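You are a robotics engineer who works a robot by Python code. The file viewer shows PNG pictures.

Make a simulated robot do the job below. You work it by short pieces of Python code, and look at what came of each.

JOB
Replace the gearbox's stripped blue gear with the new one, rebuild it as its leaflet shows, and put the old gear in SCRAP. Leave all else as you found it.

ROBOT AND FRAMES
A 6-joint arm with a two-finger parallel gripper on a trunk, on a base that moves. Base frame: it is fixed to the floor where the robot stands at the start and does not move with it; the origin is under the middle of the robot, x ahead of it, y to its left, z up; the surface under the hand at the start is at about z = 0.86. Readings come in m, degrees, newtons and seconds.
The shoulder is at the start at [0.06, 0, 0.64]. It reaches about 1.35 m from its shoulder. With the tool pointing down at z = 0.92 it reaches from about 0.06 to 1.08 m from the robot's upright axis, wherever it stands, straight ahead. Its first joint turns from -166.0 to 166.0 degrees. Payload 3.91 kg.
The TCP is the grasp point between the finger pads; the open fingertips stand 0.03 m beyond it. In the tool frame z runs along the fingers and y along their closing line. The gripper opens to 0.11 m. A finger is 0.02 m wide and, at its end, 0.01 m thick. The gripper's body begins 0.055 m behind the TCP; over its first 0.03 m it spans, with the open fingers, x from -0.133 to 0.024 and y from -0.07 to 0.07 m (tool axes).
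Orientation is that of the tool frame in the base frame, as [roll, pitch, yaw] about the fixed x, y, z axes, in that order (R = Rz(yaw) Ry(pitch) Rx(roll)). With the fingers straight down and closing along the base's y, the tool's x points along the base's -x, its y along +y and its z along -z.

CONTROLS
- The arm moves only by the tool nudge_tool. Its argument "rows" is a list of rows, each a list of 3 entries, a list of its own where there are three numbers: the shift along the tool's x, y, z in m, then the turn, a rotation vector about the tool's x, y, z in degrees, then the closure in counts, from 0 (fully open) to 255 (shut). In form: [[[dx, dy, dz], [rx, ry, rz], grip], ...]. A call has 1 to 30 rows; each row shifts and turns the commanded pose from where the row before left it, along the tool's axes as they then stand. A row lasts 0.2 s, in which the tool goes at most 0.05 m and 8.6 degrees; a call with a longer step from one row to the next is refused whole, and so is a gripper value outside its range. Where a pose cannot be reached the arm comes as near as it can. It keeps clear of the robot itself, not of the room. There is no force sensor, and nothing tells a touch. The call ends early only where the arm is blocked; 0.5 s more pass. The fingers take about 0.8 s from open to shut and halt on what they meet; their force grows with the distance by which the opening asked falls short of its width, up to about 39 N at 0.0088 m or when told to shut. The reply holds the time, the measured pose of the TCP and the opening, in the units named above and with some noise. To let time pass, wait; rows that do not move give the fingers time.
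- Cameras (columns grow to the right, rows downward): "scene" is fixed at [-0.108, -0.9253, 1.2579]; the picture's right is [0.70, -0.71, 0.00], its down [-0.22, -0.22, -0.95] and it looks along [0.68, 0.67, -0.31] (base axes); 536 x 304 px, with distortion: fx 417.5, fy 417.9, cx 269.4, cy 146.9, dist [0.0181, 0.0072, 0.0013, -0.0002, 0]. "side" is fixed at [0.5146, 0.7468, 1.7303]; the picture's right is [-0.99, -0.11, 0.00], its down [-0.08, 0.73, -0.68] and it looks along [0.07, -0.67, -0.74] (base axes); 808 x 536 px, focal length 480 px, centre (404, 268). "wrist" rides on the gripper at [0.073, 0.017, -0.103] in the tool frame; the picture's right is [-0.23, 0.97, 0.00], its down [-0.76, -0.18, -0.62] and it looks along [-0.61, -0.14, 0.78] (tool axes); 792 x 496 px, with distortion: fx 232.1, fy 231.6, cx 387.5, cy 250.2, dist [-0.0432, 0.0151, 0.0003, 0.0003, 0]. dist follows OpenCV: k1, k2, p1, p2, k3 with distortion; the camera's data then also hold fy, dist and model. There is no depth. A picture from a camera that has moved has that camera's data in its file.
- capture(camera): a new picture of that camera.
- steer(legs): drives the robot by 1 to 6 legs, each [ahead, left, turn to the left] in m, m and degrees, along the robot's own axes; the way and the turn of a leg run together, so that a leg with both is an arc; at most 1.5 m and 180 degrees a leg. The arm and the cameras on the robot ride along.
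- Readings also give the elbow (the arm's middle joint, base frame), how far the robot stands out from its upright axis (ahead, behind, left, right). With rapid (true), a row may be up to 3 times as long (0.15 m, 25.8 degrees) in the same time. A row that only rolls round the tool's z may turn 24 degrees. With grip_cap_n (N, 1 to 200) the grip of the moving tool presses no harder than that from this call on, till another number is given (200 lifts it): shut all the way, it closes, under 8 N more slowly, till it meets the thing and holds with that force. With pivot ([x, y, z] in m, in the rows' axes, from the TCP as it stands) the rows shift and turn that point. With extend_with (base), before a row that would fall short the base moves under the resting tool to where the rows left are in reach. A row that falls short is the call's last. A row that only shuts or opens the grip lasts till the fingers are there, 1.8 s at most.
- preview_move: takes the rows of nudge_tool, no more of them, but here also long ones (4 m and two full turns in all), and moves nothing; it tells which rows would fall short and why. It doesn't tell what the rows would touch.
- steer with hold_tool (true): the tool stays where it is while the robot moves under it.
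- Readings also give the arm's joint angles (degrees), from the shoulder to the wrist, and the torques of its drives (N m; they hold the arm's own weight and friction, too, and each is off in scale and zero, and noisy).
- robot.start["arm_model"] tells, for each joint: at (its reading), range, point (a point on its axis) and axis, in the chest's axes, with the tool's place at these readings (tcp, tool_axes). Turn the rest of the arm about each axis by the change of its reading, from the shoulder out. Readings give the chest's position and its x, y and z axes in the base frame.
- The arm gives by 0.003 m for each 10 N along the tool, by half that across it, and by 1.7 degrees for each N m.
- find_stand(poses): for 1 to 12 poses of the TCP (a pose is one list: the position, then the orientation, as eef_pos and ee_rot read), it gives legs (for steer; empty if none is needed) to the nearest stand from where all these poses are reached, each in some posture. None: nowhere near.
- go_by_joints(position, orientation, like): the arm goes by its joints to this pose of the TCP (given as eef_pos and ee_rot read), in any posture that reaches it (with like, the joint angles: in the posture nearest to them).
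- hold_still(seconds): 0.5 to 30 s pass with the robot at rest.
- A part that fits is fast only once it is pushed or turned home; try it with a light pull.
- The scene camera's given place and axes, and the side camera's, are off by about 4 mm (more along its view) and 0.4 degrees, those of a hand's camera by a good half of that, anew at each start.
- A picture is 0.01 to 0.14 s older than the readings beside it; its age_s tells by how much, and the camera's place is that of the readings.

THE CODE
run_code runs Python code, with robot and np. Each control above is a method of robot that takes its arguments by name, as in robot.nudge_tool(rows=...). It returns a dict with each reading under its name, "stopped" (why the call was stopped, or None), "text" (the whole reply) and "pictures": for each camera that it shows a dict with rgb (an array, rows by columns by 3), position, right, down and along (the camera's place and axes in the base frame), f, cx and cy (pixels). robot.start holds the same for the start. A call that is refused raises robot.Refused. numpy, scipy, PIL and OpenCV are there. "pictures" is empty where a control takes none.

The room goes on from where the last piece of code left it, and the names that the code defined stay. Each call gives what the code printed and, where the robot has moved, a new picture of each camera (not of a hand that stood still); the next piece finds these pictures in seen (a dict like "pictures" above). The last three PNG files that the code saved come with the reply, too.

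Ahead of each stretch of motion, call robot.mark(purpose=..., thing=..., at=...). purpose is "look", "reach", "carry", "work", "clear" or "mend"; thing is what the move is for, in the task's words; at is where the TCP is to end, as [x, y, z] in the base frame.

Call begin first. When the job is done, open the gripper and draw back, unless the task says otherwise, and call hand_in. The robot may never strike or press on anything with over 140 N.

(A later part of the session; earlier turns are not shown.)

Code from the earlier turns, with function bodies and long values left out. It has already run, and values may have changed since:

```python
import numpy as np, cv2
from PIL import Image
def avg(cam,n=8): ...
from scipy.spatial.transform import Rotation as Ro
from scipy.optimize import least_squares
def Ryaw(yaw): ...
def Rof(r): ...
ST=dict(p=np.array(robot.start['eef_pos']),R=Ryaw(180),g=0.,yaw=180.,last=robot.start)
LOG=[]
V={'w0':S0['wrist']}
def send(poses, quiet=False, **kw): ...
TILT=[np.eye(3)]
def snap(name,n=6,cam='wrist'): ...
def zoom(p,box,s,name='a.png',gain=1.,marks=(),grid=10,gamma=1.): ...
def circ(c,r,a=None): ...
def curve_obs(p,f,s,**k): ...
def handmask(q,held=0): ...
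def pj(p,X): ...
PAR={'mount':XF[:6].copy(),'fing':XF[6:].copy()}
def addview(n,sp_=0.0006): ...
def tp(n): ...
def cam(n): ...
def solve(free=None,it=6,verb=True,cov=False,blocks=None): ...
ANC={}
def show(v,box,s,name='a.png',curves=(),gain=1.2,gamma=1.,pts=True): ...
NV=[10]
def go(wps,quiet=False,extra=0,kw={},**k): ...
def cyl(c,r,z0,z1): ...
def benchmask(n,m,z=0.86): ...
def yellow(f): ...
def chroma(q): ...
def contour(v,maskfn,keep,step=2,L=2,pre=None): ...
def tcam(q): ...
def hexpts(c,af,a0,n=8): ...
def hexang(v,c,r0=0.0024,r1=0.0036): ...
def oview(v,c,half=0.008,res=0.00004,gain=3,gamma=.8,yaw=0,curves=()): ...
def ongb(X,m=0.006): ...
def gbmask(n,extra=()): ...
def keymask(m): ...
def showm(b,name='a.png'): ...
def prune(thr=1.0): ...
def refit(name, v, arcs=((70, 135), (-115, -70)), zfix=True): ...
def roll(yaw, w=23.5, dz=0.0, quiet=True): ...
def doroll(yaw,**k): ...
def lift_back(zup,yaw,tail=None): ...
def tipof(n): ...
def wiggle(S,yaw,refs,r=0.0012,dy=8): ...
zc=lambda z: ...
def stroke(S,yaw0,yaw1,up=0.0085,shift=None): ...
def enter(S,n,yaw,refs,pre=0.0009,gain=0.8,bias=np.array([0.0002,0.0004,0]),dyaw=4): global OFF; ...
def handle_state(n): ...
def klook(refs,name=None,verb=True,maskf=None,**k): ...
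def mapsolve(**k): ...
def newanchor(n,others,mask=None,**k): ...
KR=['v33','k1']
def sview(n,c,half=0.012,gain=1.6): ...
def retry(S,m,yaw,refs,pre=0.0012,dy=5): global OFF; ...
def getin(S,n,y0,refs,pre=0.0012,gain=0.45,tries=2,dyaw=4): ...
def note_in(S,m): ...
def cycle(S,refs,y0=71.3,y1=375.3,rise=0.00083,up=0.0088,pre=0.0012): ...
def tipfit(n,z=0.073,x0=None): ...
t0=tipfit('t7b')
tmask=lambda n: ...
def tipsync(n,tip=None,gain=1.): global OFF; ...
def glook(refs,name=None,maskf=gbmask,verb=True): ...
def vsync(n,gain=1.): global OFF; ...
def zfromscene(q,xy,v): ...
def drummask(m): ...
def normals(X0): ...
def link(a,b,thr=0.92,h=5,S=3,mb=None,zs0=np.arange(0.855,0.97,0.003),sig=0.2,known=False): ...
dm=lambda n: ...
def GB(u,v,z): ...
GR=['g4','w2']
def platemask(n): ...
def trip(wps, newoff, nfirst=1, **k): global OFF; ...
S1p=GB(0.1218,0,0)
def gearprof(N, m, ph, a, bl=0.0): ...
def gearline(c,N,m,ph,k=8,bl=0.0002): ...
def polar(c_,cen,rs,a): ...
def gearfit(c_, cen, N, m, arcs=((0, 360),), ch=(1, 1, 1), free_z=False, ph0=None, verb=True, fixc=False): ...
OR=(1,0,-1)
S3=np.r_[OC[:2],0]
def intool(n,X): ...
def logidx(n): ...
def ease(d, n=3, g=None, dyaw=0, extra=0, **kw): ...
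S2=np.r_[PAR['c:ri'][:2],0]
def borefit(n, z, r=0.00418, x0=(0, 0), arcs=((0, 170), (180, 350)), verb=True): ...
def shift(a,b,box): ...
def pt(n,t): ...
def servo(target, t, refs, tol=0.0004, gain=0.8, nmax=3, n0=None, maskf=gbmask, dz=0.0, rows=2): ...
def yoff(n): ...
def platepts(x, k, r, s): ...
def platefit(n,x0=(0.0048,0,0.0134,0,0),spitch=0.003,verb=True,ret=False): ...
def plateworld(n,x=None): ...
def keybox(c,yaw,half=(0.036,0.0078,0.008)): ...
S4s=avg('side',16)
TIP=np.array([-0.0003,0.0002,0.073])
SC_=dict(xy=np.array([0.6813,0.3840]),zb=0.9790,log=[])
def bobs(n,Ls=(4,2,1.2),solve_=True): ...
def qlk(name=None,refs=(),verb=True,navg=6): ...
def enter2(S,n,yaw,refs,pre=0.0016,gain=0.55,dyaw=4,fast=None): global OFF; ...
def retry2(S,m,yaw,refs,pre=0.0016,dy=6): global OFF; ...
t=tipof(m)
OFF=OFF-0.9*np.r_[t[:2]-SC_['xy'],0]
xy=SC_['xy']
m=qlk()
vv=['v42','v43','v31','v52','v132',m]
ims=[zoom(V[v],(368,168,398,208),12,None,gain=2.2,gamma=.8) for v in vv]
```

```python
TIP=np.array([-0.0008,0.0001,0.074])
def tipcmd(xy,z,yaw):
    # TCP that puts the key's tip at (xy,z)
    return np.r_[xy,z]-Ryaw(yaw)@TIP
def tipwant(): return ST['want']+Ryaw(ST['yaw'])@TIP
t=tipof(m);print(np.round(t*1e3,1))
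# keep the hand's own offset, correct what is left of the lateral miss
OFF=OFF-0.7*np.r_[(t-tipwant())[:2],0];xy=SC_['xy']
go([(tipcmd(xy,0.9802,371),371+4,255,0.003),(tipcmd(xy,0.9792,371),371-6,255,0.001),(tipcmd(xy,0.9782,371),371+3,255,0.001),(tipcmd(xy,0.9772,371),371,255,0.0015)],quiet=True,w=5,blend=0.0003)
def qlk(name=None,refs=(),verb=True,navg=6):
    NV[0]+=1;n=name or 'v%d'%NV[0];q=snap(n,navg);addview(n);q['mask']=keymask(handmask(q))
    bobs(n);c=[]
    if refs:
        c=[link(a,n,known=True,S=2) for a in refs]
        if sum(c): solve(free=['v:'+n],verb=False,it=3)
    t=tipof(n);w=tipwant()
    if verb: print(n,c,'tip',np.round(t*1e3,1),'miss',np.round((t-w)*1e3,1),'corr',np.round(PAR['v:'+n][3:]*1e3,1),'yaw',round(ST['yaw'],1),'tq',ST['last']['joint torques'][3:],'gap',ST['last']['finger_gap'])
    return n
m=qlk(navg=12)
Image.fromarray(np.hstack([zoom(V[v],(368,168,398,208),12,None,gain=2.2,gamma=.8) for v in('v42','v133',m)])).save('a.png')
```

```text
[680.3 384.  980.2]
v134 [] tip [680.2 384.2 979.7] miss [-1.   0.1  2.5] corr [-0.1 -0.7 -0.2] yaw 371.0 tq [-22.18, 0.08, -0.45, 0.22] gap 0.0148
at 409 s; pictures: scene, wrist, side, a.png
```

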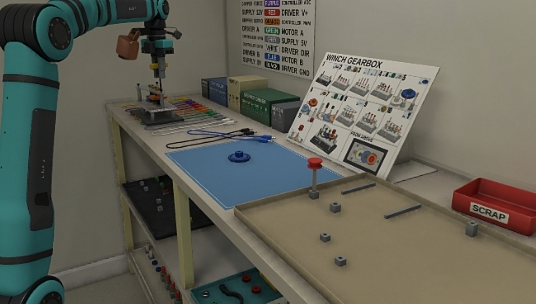

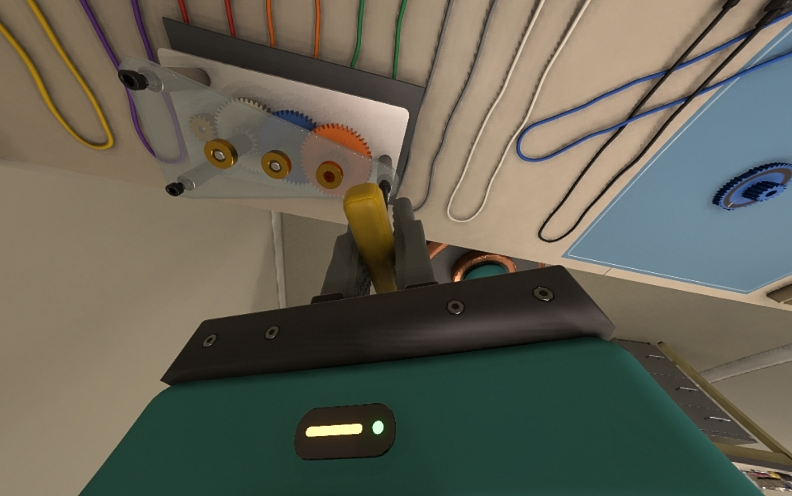

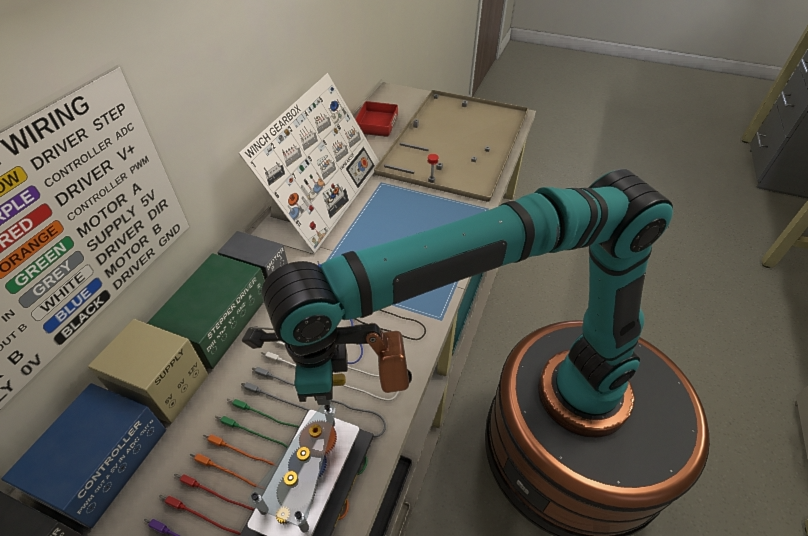

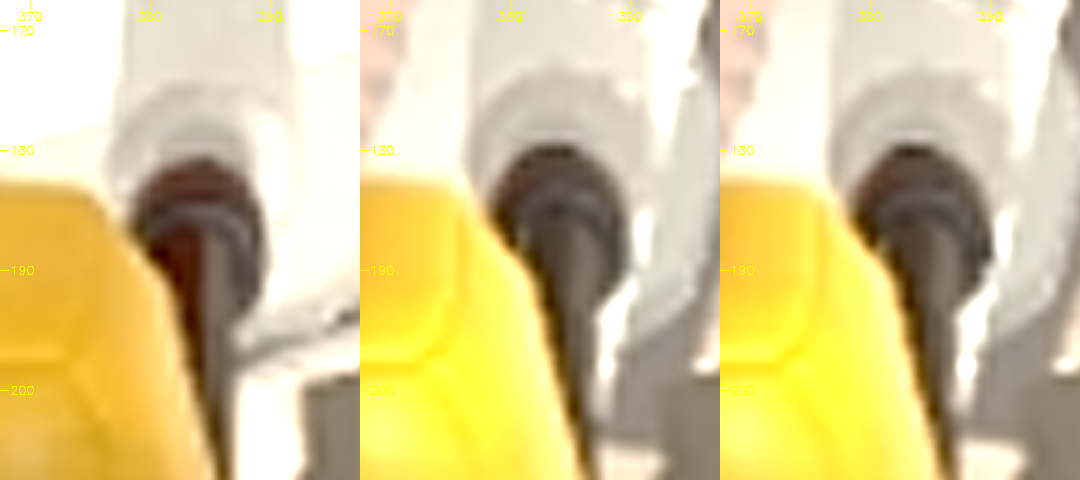

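```python
robot.mark(purpose='work',thing='screw',at=[0.6812,0.3841,1.052])
p1_=ST['p']+[-0.0007,0,0.0007]
P=[(ST['p']+(p1_-ST['p'])*min(1,(i+1)/2),TILT[0]@Ryaw(371-y),255) for i,y in enumerate((4,11,19,27,35,43,51,59))]
ST['yaw']=312;keep=ST['p'];ST['p']=p1_;P+=roll(71);ST['p']=keep
r=send(P,quiet=True);ST['yaw']=71;ST['want']=ST['p']-OFF
m=klook(KR,'q2');V[m].update({k:v for k,v in avg('wrist',12).items() if k in('rgb','f32')})
print(np.round(tp(m)[0]*1e3,1),np.round(tp('v42')[0]*1e3,1),np.round(tp('v40')[0]*1e3,1),handle_state(m))
Image.fromarray(np.hstack([zoom(V[v],(368,168,398,208),12,None,gain=2.2,gamma=.8) for v in('v40','v42',m)])).save('a.png')
```

```text
q2 [128, 99] tip [681.6 383.8 978.3] miss [ 0.3 -0.6  0.4] corr [-0.1  1.2 -0.5] rot [-0.15 -0.12  0.4 ] yaw 71 tq [-24.97, 0.71, 0.14, 0.24] gap 0.0148
[ 681.6  384.8 1052.3] [ 681.7  384.1 1052.2] [ 681.   383.8 1052.1] (np.float64(182.91), np.float64(343.12))
at 414 s; pictures: scene, wrist, side, a.png
```

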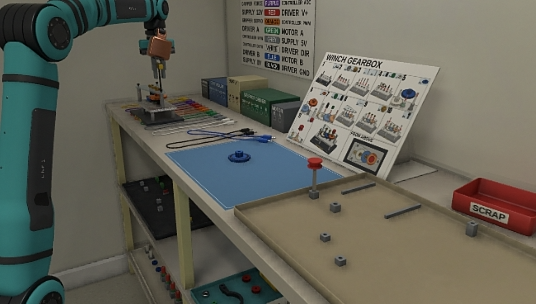

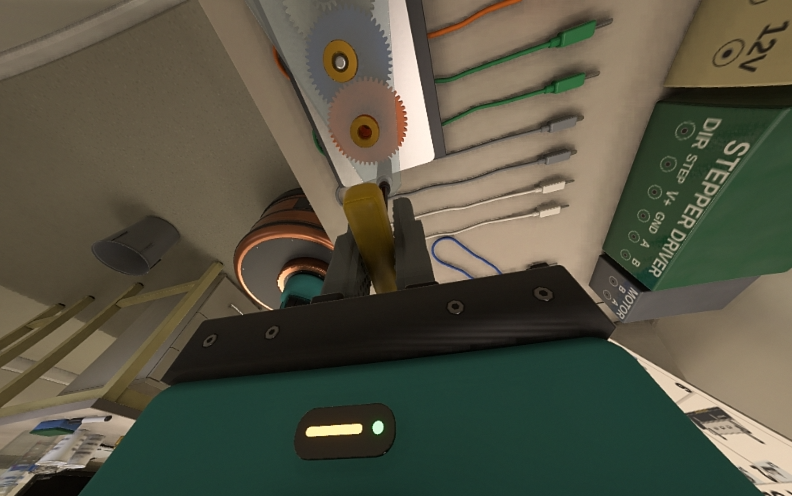

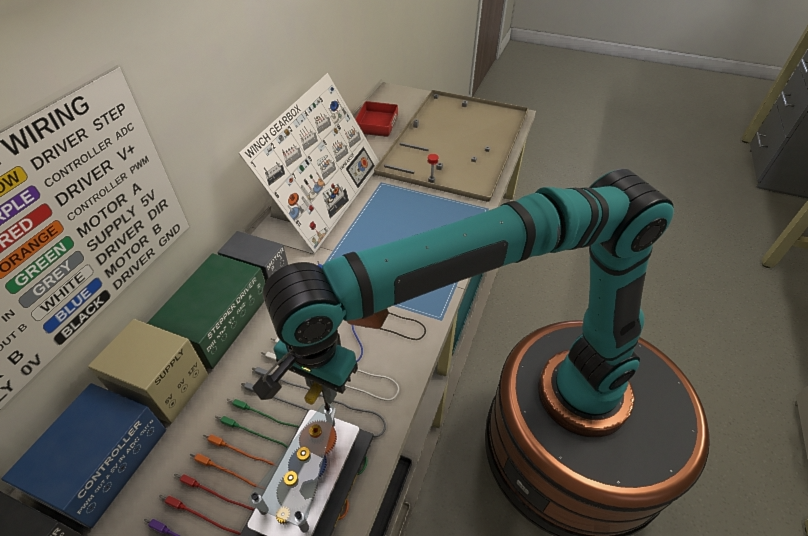

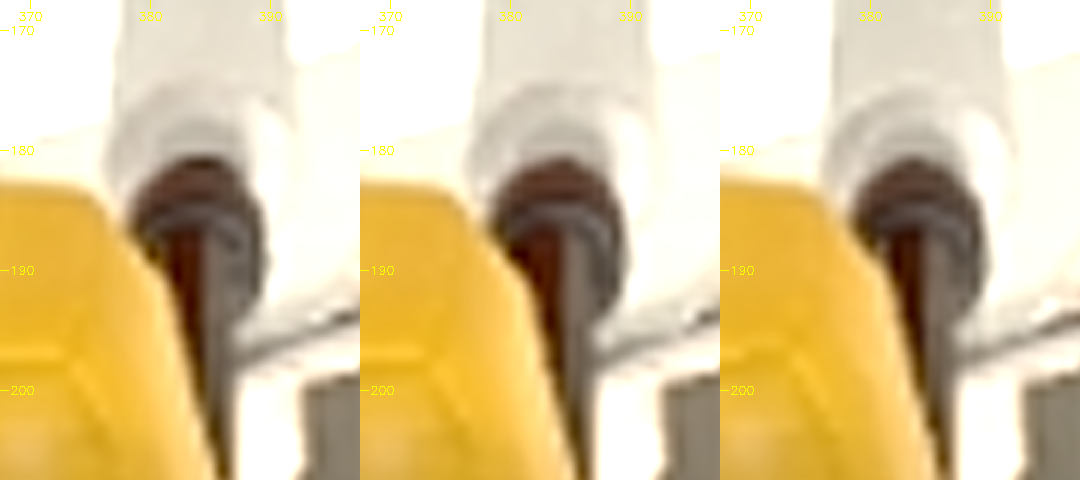

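```python
for nm in('B3','B2'): print(nm,np.round(refit(nm,'q2',arcs=((60,180),(180,300)))*1e3,2),np.round(PAR['c:'+nm][:3]*1e3,2))
def platehull(n,grow=0.014):
    P=[GB(u,v,z) for u,v in((-grow,-grow),(-grow,grow),(0.164+grow,-0.0355-grow),(0.164+grow,0.0355+grow)) for z in(0.966,0.985)]
    mk=np.full((496,792),255,np.uint8);cv2.fillConvexPoly(mk,cv2.convexHull(pj(cam(n),np.array(P)).astype(np.int32)),0);return mk
def gearhull(n):
    mk=np.full((496,792),255,np.uint8)
    for c,z in((S3,0.9515),(S2,0.94),(S1p,0.93)): cv2.fillConvexPoly(mk,cv2.convexHull(pj(cam(n),cyl(c,0.033,z-0.008,z)).astype(np.int32)),0)
    return mk
def amask(n): return np.minimum(np.minimum(benchmask(n,V[n]['mask'].copy()),platehull(n)),gearhull(n))
newanchor('q1',['v132','v133','v134'],mask=amask('q1'))
solve(free=['v:q1','v:v132','v:v133','v:v134','z:q1']);print(prune(0.8));solve(free=['v:q1','v:v132','v:v133','v:v134','z:q1'])
for v in['q1','v132','v133','v134']: print(v,np.round(tipof(v)*1e3,2))
ok=ANC['q1']['seen']>0;print(np.round(PAR['z:q1'][ok],3))
zoom(V['q1'],(0,0,792,300),2,'a.png',grid=50,gain=1.2,marks=[(ANC['q1']['U'][ok],(0,255,0))])
SC_['zb']=0.9783;SC_['log']=[0.9783];SC_['xy']=np.array([0.6813,0.3840])
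lift_back(0.0092,375)
n=qlk(refs=['q1']);print(np.round((tipfit(n)-t0)*1e3,2))
zoom(V[n],(368,160,398,208),12,'b.png',gain=2.2,gamma=.8);
```

```text
B3 [692.17 425.25 980.8 ] [691.76 425.45 980.8 ]
B2 [701.65 463.66 980.8 ] [701.47 463.83 980.8 ]
q1 59 [48, 50, 45]
rms 0.731 N 83 m 585
830
rms 0.49 N 83 m 467
q1 [680.82 383.42 997.3 ]
v132 [680.45 383.81 979.96]
v133 [680.32 384.01 980.07]
v134 [680.35 384.09 979.98]
[0.892 0.875 0.892 0.878 0.89  0.88  0.865 0.878 0.9   0.877 0.891 0.9   0.9   0.879 0.879 0.877 0.872 0.872 0.875 0.879 0.873 0.876 0.872 0.877 0.884 0.879
 0.869 0.881 0.873 0.9   0.9   0.9   0.886 0.874 0.858 0.9   0.87  0.879 0.874 0.9   0.911 0.866 0.855 0.862 0.9   0.841 0.855 0.9   0.873 0.845 0.882 0.876
 0.853 0.862]
v136 [48] tip [680.2 385.4 986.3] miss [-0.3  1.3 -0.8] corr [0.5 1.1 0.2] yaw 375 tq [-28.06, -0.16, -0.03, 0.34] gap 0.0148
[-2.99 -0.63]
at 417 s; pictures: scene, wrist, side, a.png, b.png
```

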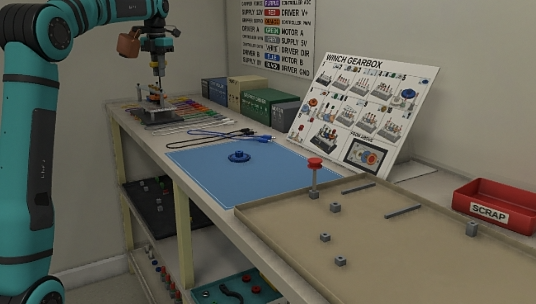

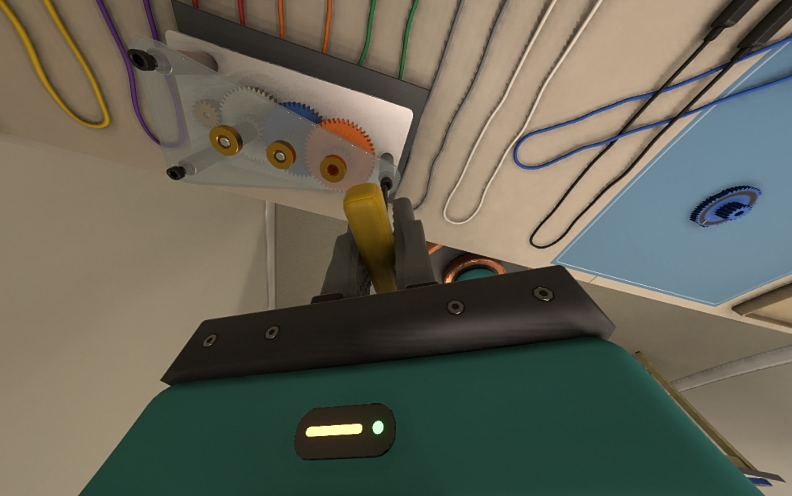

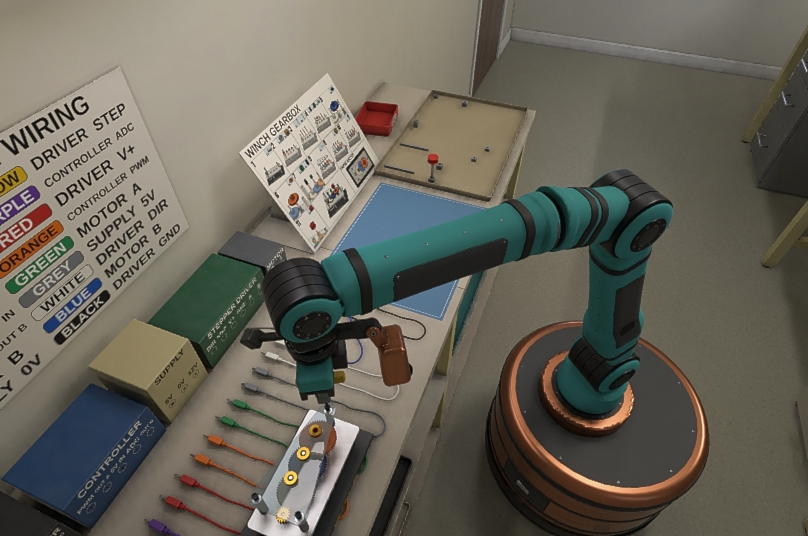

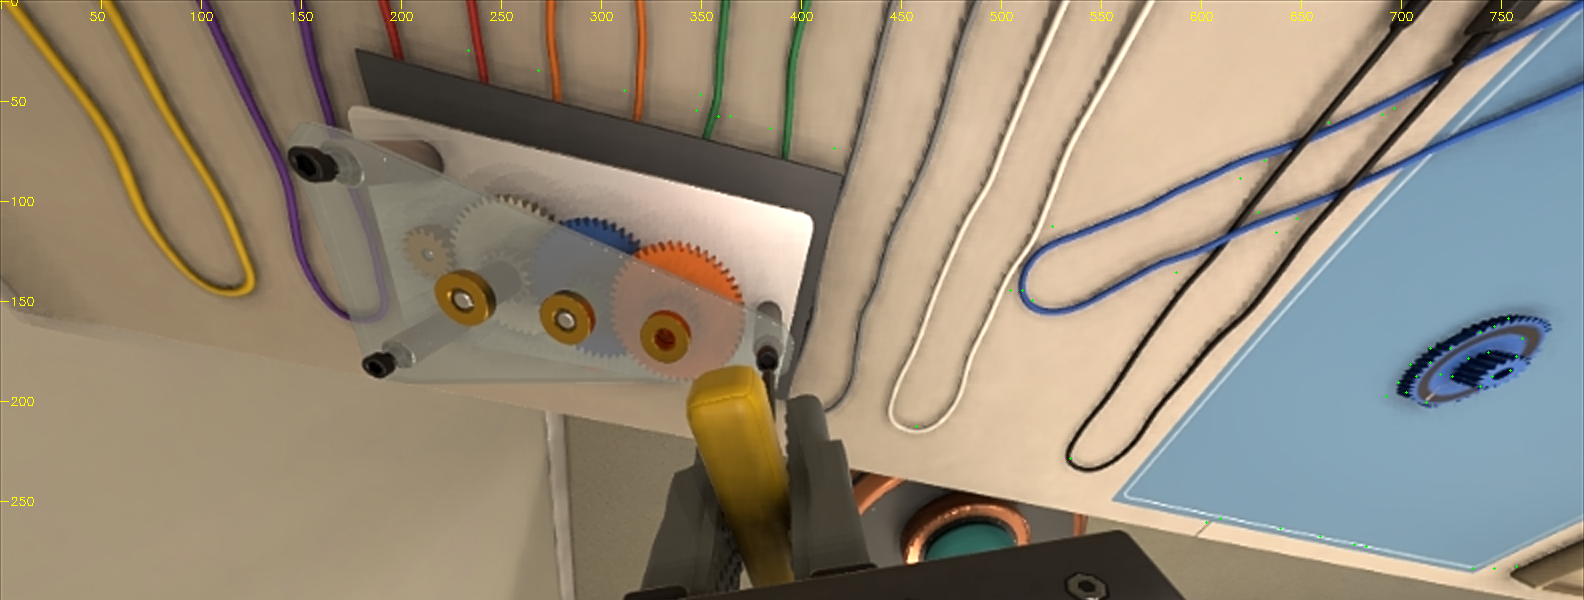

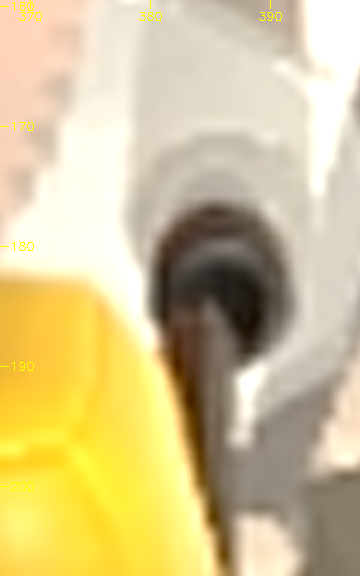

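```python
def headfit(n,ztool,x0=(0,0),arc=(-65,95),r=0.0048,verb=True):
    # near arc of the head's lower rim, in tool axes; ztool = depth of that rim
    c=tcam(V[n]);x=np.array(x0,float);a0=np.arctan2(0.017,0.073);s=a0+np.radians(np.linspace(*arc,16))
    for L in(3,2,1.3,1.3):
        e,nn,st=curve_obs(c,lambda s:circ([x[0],x[1],ztool],r,s),s,L=L,ch=(1,1,1));ok=st>15
        x=least_squares(lambda x:((pj(c,circ([x[0],x[1],ztool],r,s))-e)*nn).sum(1)*ok/0.25,x,x_scale=1e-3,loss='soft_l1').x
    if verb: print(n,'head in tool',np.round(x*1e3,2),ok.sum())
    return x
HB=0.002  # the head's lower rim lies about this far below the socket's floor
for v in('v40','v42','v43','v36','v38','v64','v66'): headfit(v,0.073+HB)
for v in('q2','v132','v133','v134'): headfit(v,0.074+HB)
def headoff(n,S,verb=True):
    p,R=tp(n);t=R.T@(np.r_[S['xy'],S['zb']-HB]-p);x=headfit(n,t[2],x0=t[:2],verb=False)
    if verb: print(n,'map',np.round(t*1e3,2),'seen',np.round(x*1e3,2))
    return t,x
headoff('v136',SC_);headoff('q1',dict(xy=SC_['xy'],zb=0.9791));headoff('q2',SC_);headoff('v134',dict(xy=SC_['xy'],zb=0.9791))
for v,zb in(('v35',0.9767),('v37',0.9775),('v39',0.9782),('v41',0.9791)): headoff(v,dict(xy=SC_['xy'],zb=zb))
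```

```text
v40 head in tool [-0.1   0.29] 16
v42 head in tool [-0.21  0.28] 16
v43 head in tool [-0.18  0.34] 16
v36 head in tool [-0.44  0.19] 16
v38 head in tool [-0.55  0.03] 16
v64 head in tool [-0.73 -0.06] 16
v66 head in tool [-0.76 -0.2 ] 15
q2 head in tool [-0.64  0.11] 16
v132 head in tool [0.09 0.18] 16
v133 head in tool [0.32 0.39] 16
v134 head in tool [0.11 0.52] 16
v136 map [-0.05  1.77 83.96] seen [-0.47  1.8 ]
q1 map [-0.21 -0.41 94.2 ] seen [-0.39 -0.37]
q2 map [-0.68 -0.22 76.01] seen [-0.65  0.13]
v134 map [ 0.12  0.37 76.87] seen [-0.21  0.45]
v35 map [ 0.94 -0.28 82.77] seen [ 0.04 -0.01]
v37 map [-0.25  0.2  82.73] seen [-1.18  0.39]
v39 map [ 0.04 -0.52 82.26] seen [-0.69 -0.  ]
v41 map [ 0.24  0.23 82.7 ] seen [-0.21  0.32]
at 417 s; pictures: none, as the robot has not moved
```

```python
def enter2(S,n,yaw,refs,pre=0.0014,gain=0.55,dyaw=4,fast=None):
    global OFF
    OFF=OFF-gain*(tipof(n)-tipwant())*[1,1,.5]
    zb=S['zb'];xy=S['xy'];T=lambda z:tipcmd(xy,z,yaw)
    go(([(T(zb+0.008),yaw,255,0.005)] if fast else [])+[(T(zb+0.0052),yaw+dyaw*.5,255,0.002),(T(zb+0.0025),yaw-dyaw,255,0.0012),(T(zb-pre),yaw,255,0.002)],quiet=True,blend=0.0003,w=5)
    m=qlk(refs=refs);headfit(m,TIP[2]+HB);return m
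def isin(S,m): return tipof(m)[2]-S['zb']<0.0012
def retry2(S,m,yaw,refs,pre=0.0014,dy=6):
    # unload fully, move over the centre, come down again
    global OFF
    t=tipof(m);OFF=OFF-0.8*np.r_[(t-tipwant())[:2],0];T=lambda z:tipcmd(S['xy'],z,yaw)
    go([(T(S['zb']+0.0052),yaw+dy*.6,255,0.003),(T(S['zb']+0.0025),yaw-dy,255,0.001),(T(S['zb']-pre),yaw,255,0.0015)],quiet=True,w=4,blend=0.0003)
    m=qlk(refs=refs);headfit(m,TIP[2]+HB);return m
def turn(S,yaw1,refsend,look=True):
    doroll(yaw1)
    if look:
        m=klook(refsend,verb=False);t=tipof(m);print(m,'end of stroke: tip',np.round(t*1e3,2),'tq',ST['last']['joint torques'][3:],'gap',ST['last']['finger_gap']);headfit(m,TIP[2]+HB);return m
m=enter2(SC_,'v136',375,['q1'],gain=0.75)
if isin(SC_,m):
    SC_['log'].append(round(tipof(m)[2],4));m2=turn(SC_,71,KR)
Image.fromarray(np.hstack([zoom(V[v],(368,168,398,208),12,None,gain=2.2,gamma=.8) for v in('v134',m)])).save('a.png')
```

```text
v137 [46] tip [681.2 383.7 979.2] miss [-0.1 -0.3  2.3] corr [0.7 0.9 0.3] yaw 375.0 tq [-24.31, -0.35, -0.32, 0.4] gap 0.0148
v137 head in tool [-0.73 -0.04] 16
v138 end of stroke: tip [681.81 383.77 977.51] tq [-25.29, -0.65, 0.6, 0.22] gap 0.0148
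v138 head in tool [-0.78 -0.06] 16
at 422 s; pictures: scene, wrist, side, a.png
```

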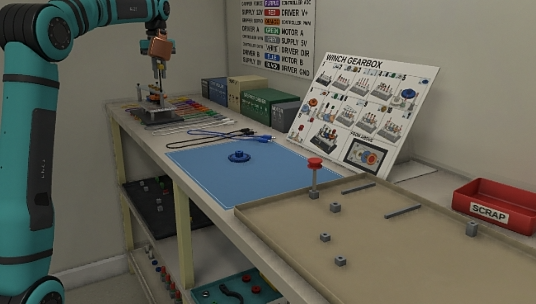

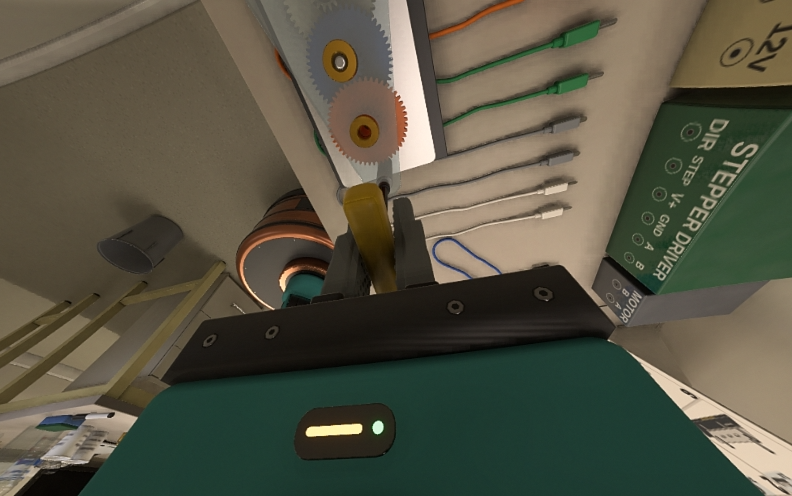

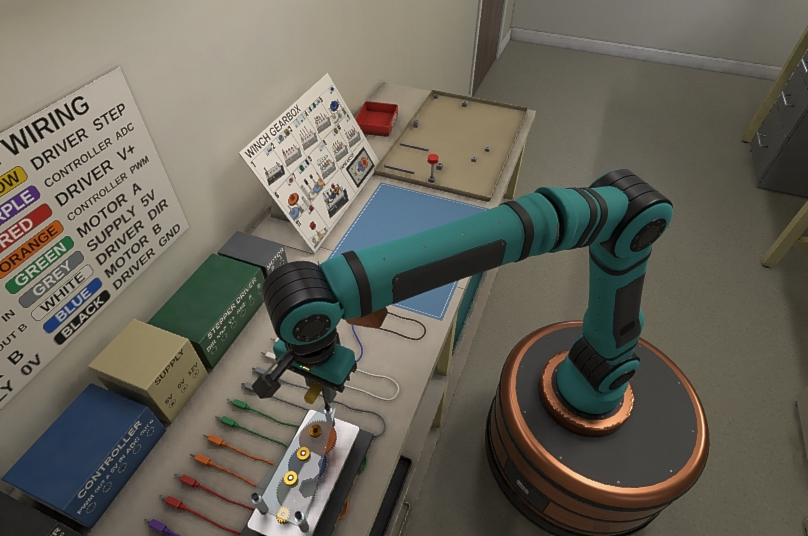

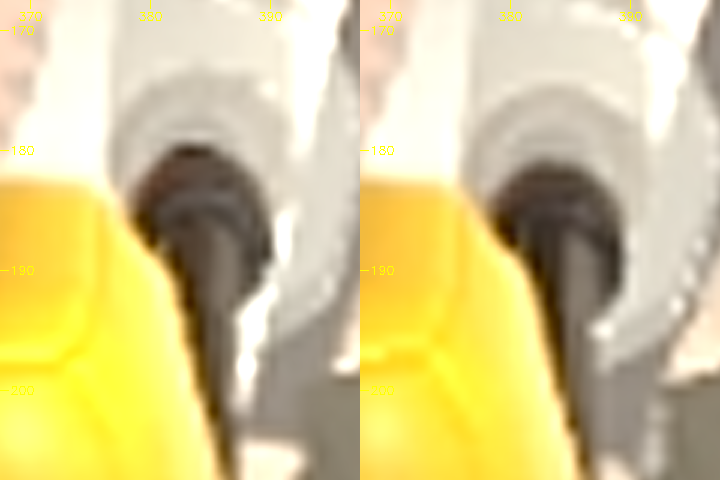

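```python
ZB=0.0008  # these views read the height this much higher
def isin(S,m): return tipof(m)[2]-ZB-S['zb']<0.0013
def reenter(S,y0,refs,gain=0.55):
    lift_back(0.0098,y0);n=qlk(refs=refs)
    m=enter2(S,n,y0,refs,gain=gain)
    if not isin(S,m): print('not in');m=retry2(S,m,y0,refs)
    return isin(S,m),m
SC_['zb']=0.9775
for k in (3,4):
    if SC_['zb']-0.9752<0.0013: break
    ok,m=reenter(SC_,375,['q1'])
    if not ok: break
    m2=turn(SC_,71,KR);z=tipof(m2)[2];SC_['log'].append(round(z,4));SC_['zb']=0.5*(z+SC_['zb']-0.00083)
print(SC_)
Image.fromarray(np.hstack([zoom(V[v],(368,168,398,208),12,None,gain=2.2,gamma=.8) for v in(m,m2)])).save('a.png')
```

```text
v139 [47] tip [680.8 384.3 986.9] miss [-0.5  0.3  0.2] corr [0.8 1.4 0.4] yaw 375 tq [-28.73, -0.05, 0.16, 0.33] gap 0.0148
v140 [39] tip [681.2 383.6 978.4] miss [-0.1 -0.4  2.3] corr [0.9 0.9 0.7] yaw 375.0 tq [-23.02, -0.08, 0.16, 0.37] gap 0.0148
v140 head in tool [-0.74 -0.09] 16
v141 end of stroke: tip [681.69 383.53 976.56] tq [-25.46, -0.31, -0.05, 0.14] gap 0.0148
v141 head in tool [-0.71 -0.16] 16
v142 [47] tip [681.1 383.7 984.5] miss [-0.2 -0.3 -1.4] corr [ 0.7  0.6 -0.1] yaw 375 tq [-28.42, 0.05, 0.05, 0.68] gap 0.0148
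v143 [46] tip [681.1 383.6 977.5] miss [-0.2 -0.4  2.3] corr [ 0.2 -0.2  0.5] yaw 375.0 tq [-23.14, -0.05, 0.45, 0.42] gap 0.0148
v143 head in tool [-0.72 -0.2 ] 16
v144 end of stroke: tip [681.88 383.66 975.95] tq [-26.19, 0.04, -0.35, 0.36] gap 0.0148
v144 head in tool [-0.74 -0.14] 16
{'xy': array([0.6813, 0.384 ]), 'zb': np.float64(0.9758696536089868), 'log': [0.9783, np.float64(0.9792), np.float64(0.9766), np.float64(0.976)]}
at 440 s; pictures: scene, wrist, side, a.png
```

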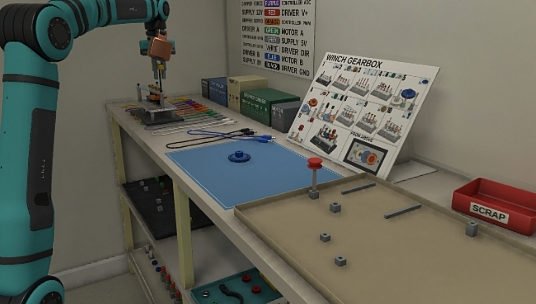

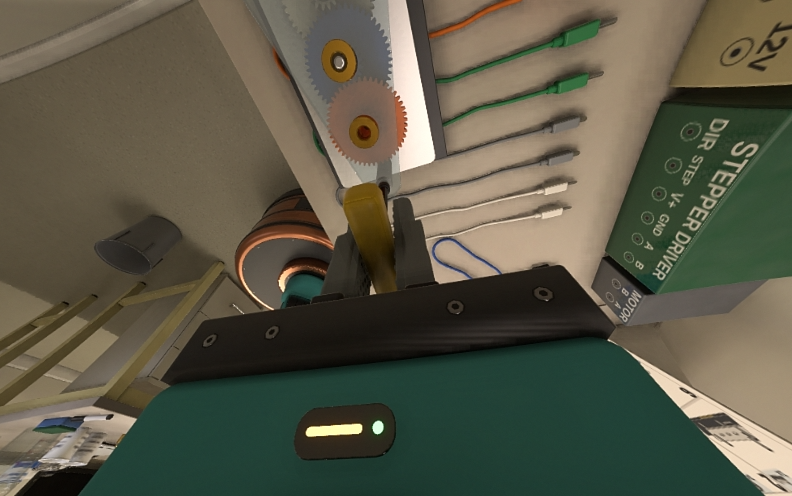

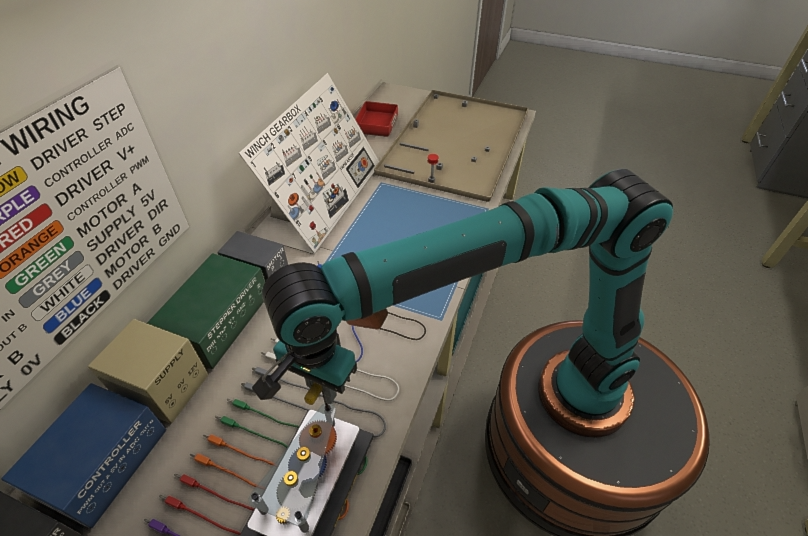

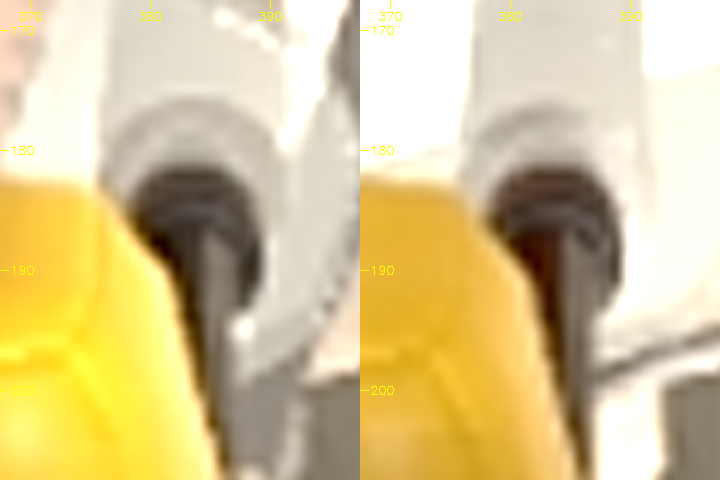

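```python
def rd(k=5):
    T=[];g=[];pic=None
    for i in range(k):
        r=robot.capture(camera='side');T.append(r['joint torques']);g.append(r['finger_gap'])
    return np.mean(T,0),np.mean(g),r
T,g,r=rd();print(T,g,r['t'])
def gbshift(ref,boxes=((340,430,372,462),(240,505,256,530))):
    q=avg('side',3);return [shift(ref,q,b)[0].tolist() for b in boxes]
print(gbshift(S4s))
zoom(avg('side',8),(240,395,380,536),6,'a.png',gain=1.2);
```

```text
Traceback (most recent call last):
  File "code150", line 6, in <module>
    T,g,r=rd();print(T,g,r['t'])
          ~~^^
  File "code150", line 4, in rd
    r=robot.capture(camera='side');T.append(r['joint torques']);g.append(r['finger_gap'])
                                            ~^^^^^^^^^^^^^^^^^
KeyError: 'joint torques'
at 440 s; pictures: none, as the robot has not moved
```

```python
def gbshift(ref,boxes=((340,422,376,440),(243,520,260,535))):
    q=avg('side',3);return [shift(ref,q,b)[0].tolist() for b in boxes]
print(gbshift(S4s))
ok,m=reenter(SC_,375,['q1'])
def step(yaw1,w=23.5):
    r=doroll(yaw1,w=w);rot=Ro.from_matrix(Rof(r)@ST['R'].T).as_rotvec(degrees=True)
    print('yaw',round(yaw1,1),'j7tq',r['joint torques'][6],'lag',round(rot[2],2),'gap',r['finger_gap'],'tq',r['joint torques'][3:6],'z',r['eef_pos'][2],r['stopped'] or '');return r,rot[2]
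if ok:
    r,lag=step(255)
    n=klook(GR);headfit(n,TIP[2]+HB);print(handle_state(n),gbshift(S4s))
```

```text
[[-0.02, -0.1], [-0.0, 0.0]]
v145 [48] tip [680.9 383.8 984.8] miss [-0.4 -0.2 -0.2] corr [ 0.5 -0.4  0.9] yaw 375 tq [-28.47, -0.12, 0.18, 0.28] gap 0.0148
v146 [48] tip [681.1 383.5 976.8] miss [-0.2 -0.5  2.3] corr [ 0.4 -0.7 -0.1] yaw 375.0 tq [-23.16, 0.03, -0.15, 0.36] gap 0.0148
v146 head in tool [-0.73 -0.27] 16
yaw 255 j7tq 0.1 lag 0.2 gap 0.0148 tq [-24.82, 0.0, -0.6] z 1.0508 
v147 [51, 107] tip [681.3 384.6 976. ] miss [-0.7  0.3  1.5] corr [-0.6 -0.1  0.3] rot [-0.49  0.26  0.23] yaw 255 tq [-24.82, 0.0, -0.6, 0.1] gap 0.0148
v147 head in tool [-0.79 -0.17] 16
(np.float64(183.21), np.float64(343.4)) [[-0.02, -0.1], [-0.0, -0.0]]
at 447 s; pictures: scene, wrist, side
```

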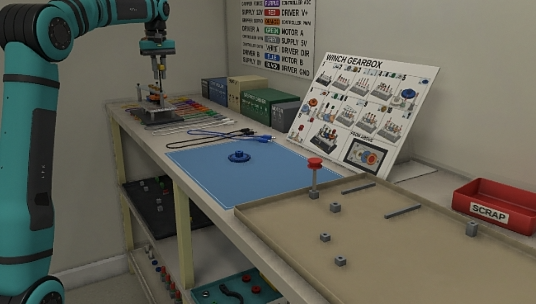

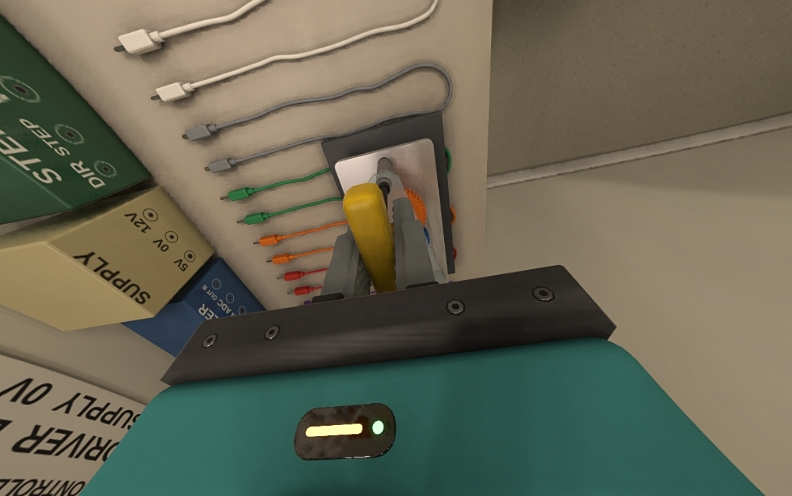

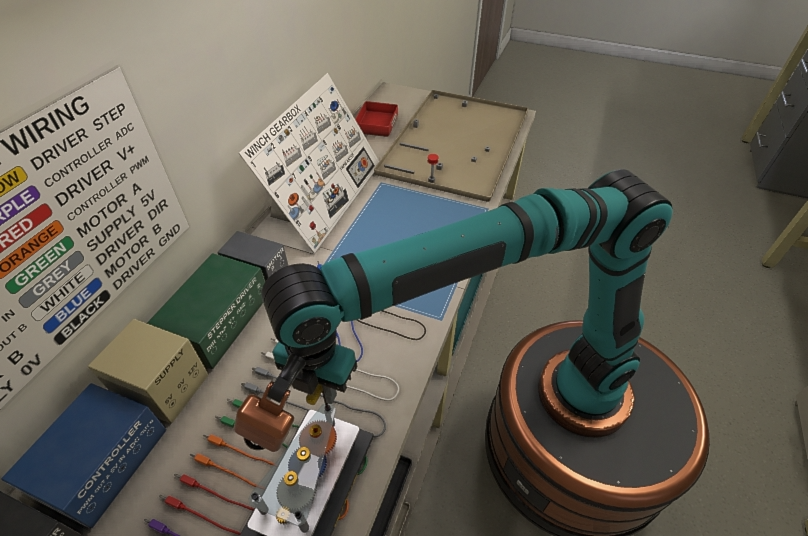

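```python
def snug(ymin,stepdeg=15,thr=0.33):
    while ST['yaw']-stepdeg>=ymin-1e-6:
        r,lag=step(ST['yaw']-stepdeg)
        if abs(r['joint torques'][6]-0.25)>thr or r['finger_gap']>0.0156 or r['stopped'] or abs(lag)>1.0: return True
    return False
print(snug(75))
n=klook(KR+GR);headfit(n,TIP[2]+HB);print(handle_state(n),gbshift(S4s))
zoom(V[n],(330,150,420,240),8,'a.png',gain=1.6,gamma=.8);
```

```text
yaw 240 j7tq 0.26 lag 0.1 gap 0.0148 tq [-24.62, -0.25, -0.9] z 1.0508 
yaw 225 j7tq 0.19 lag 0.3 gap 0.0148 tq [-26.16, -0.28, -0.91] z 1.0507 
yaw 210 j7tq 0.33 lag 0.2 gap 0.0148 tq [-26.4, -0.17, -0.58] z 1.0507 
yaw 195 j7tq 0.25 lag 0.2 gap 0.0148 tq [-26.77, -0.66, -0.83] z 1.0506 
yaw 180 j7tq 0.25 lag 0.1 gap 0.0148 tq [-26.08, -0.68, -0.97] z 1.0506 
yaw 165 j7tq 0.01 lag 0.1 gap 0.0148 tq [-25.59, -0.24, -0.97] z 1.0495 
yaw 150 j7tq 0.12 lag 0.2 gap 0.0148 tq [-25.97, -0.66, -0.98] z 1.0494 
yaw 135 j7tq 0.32 lag 0.2 gap 0.0148 tq [-25.95, -0.76, -1.05] z 1.0494 
yaw 120 j7tq 0.37 lag 0.3 gap 0.0148 tq [-25.68, -0.66, -0.73] z 1.0494 
yaw 105 j7tq 0.53 lag 0.6 gap 0.0148 tq [-26.25, -0.77, -0.66] z 1.0493 
yaw 90 j7tq 0.61 lag 0.5 gap 0.0148 tq [-25.95, -0.3, -0.41] z 1.0493 
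True
v148 [91, 85, 56, 53] tip [681.8 383.4 975.3] miss [-0.3 -0.9  0.8] corr [-0.2  0.7 -0.2] rot [0.03 0.3  0.69] yaw 90 tq [-25.95, -0.3, -0.41, 0.61] gap 0.0148
v148 head in tool [-0.55 -0.18] 16
(np.float64(183.27), np.float64(342.82)) [[-0.08, -0.11], [-0.02, -0.0]]
at 455 s; pictures: scene, wrist, side, a.png
```

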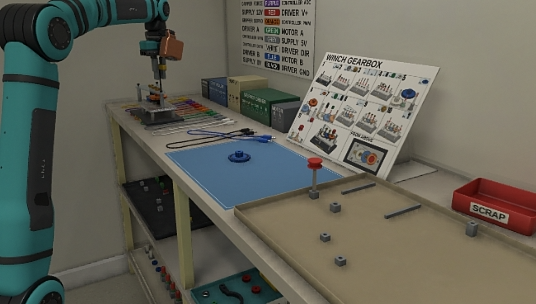

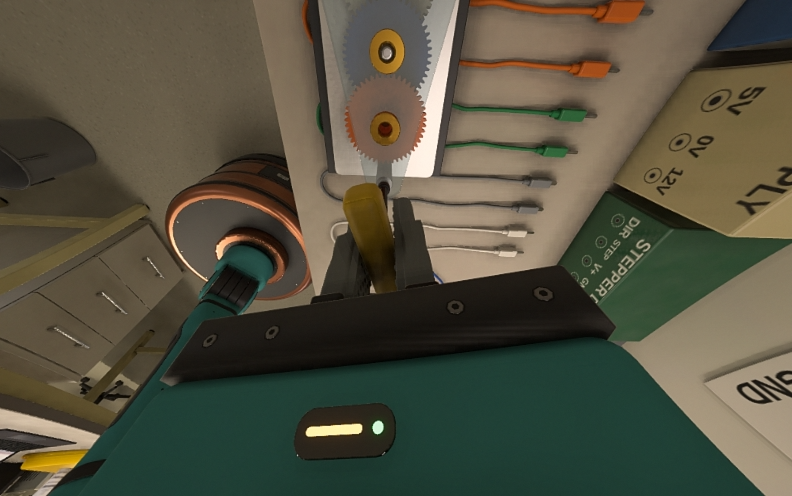

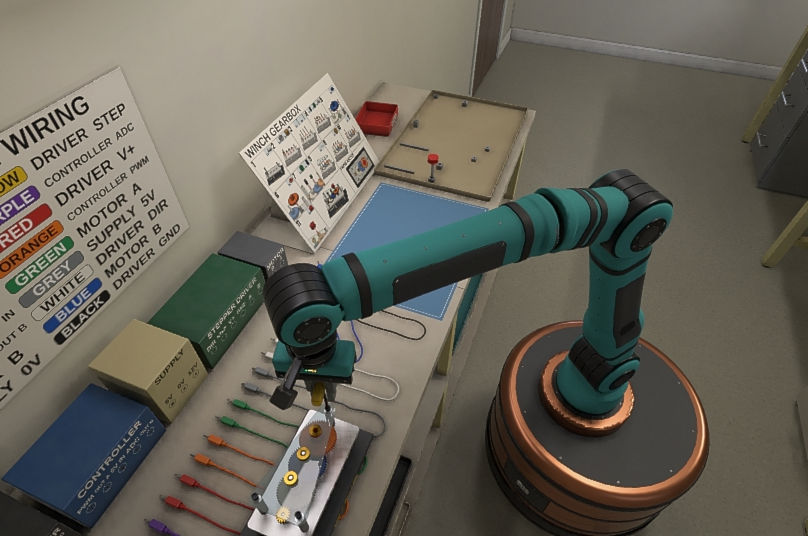

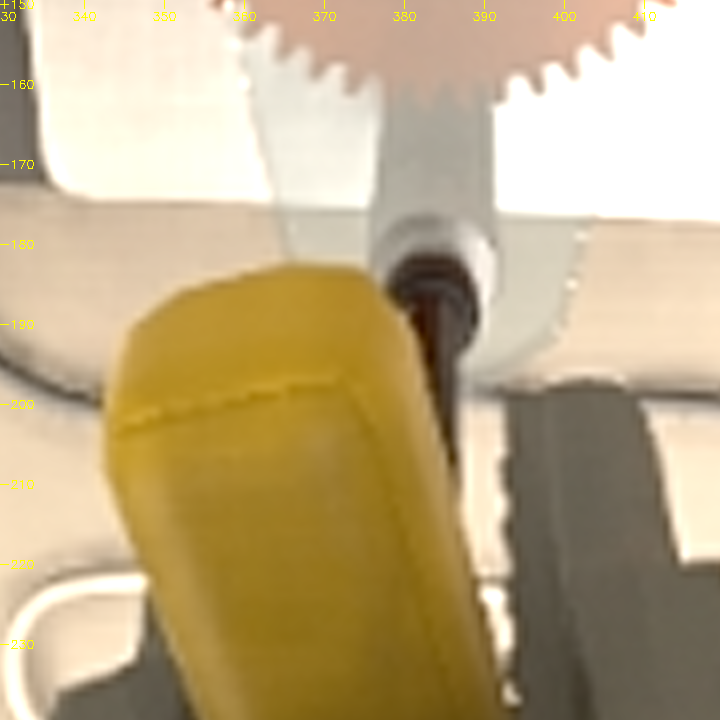

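```python
i0=logidx('v26')
for l in LOG[i0-1:i0+8]:
    r=l['r'];y=Ro.from_matrix(l['R']).as_euler('xyz',degrees=True)[2]%360
    print(l['n'],round(y,1),r['ee_rot'][2]%360,r['joint torques'][3:],r['finger_gap'],r['eef_pos'][2])
for v in('v27','v28','v29'): 
    p,R=tp(v);print(v,np.round(p*1e3,2),np.round(Ro.from_matrix(R@V[v]['cmdR'].T).as_rotvec(degrees=True),2))
j7=[(l['r']['joint torques'][6]) for l in LOG[-200:-15]];print(np.mean(j7),np.std(j7))
```

```text
4 75.3 75.2 [-27.94, -0.19, -0.14, 0.3] 0.0151 1.0542
7 75.3 75.2 [-25.78, -0.13, -0.41, 0.3] 0.0151 1.0484
4 90.3 90.1 [-25.55, -0.2, -0.43, 0.28] 0.0151 1.0484
5 135.3 135.2 [-25.04, -0.3, 0.33, 0.25] 0.0151 1.0485
12 15.3 15.0 [-24.15, -0.73, -0.51, 0.3] 0.0151 1.0498
16 75.3 75.6 [-27.79, -0.21, -0.15, 0.24] 0.0151 1.06
6 69.3 69.4 [-21.98, -0.2, 0.02, 0.35] 0.0151 1.0533
6 72.3 72.5 [-25.93, -0.18, 0.72, 0.26] 0.0151 1.0491
15 15.3 15.2 [-24.3, 0.28, 1.35, 0.27] 0.0151 1.0504
v27 [ 681.75  383.02 1048.04] [ 0.04  0.12 -0.57]
v28 [ 682.47  383.06 1047.8 ] [ 0.01 -0.09 -0.17]
v29 [ 681.19  383.13 1048.82] [ 0.19  0.29 -0.34]
0.28616216216216217 0.08204728811616474
at 455 s; pictures: none, as the robot has not moved
```

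```python
r,lag=step(77)
n=klook(KR);headfit(n,TIP[2]+HB);print(handle_state(n),gbshift(S4s))
for nm in('B3','B2'): print(nm,np.round(refit(nm,n,arcs=((60,180),(180,300)))*1e3,2))
gearfit(cam(n),S3+[0,0,0.9515],48,0.00124,ch=OR);gearfit(cam('q2'),S3+[0,0,0.9515],48,0.00124,ch=OR)
Image.fromarray(np.hstack([zoom(V[v],(310,20,450,240),5,None,gain=1.3) for v in('v144',n)])).save('a.png')
```

```text
yaw 77 j7tq 0.8 lag 0.9 gap 0.0148 tq [-24.84, 0.16, -1.21] z 1.0493 
v149 [124, 109] tip [681.9 383.5 975. ] miss [-0.1 -0.8  0.5] corr [0.1 0.7 0. ] rot [-0.05  0.27  1.3 ] yaw 77 tq [-24.84, 0.16, -1.21, 0.8] gap 0.0148
v149 head in tool [-0.63 -0.23] 16
(np.float64(183.36), np.float64(342.55)) [[-0.21, -0.2], [-0.01, -0.0]]
B3 [692.19 425.29 980.8 ]
B2 [701.69 463.76 980.8 ]
cen [692.13 424.91 951.5 ] phase 6.37 mad mm 0.06 amp 3.5
cen [692.07 424.84 951.5 ] phase 6.38 mad mm 0.07 amp 3.3
at 456 s; pictures: scene, wrist, side, a.png
```

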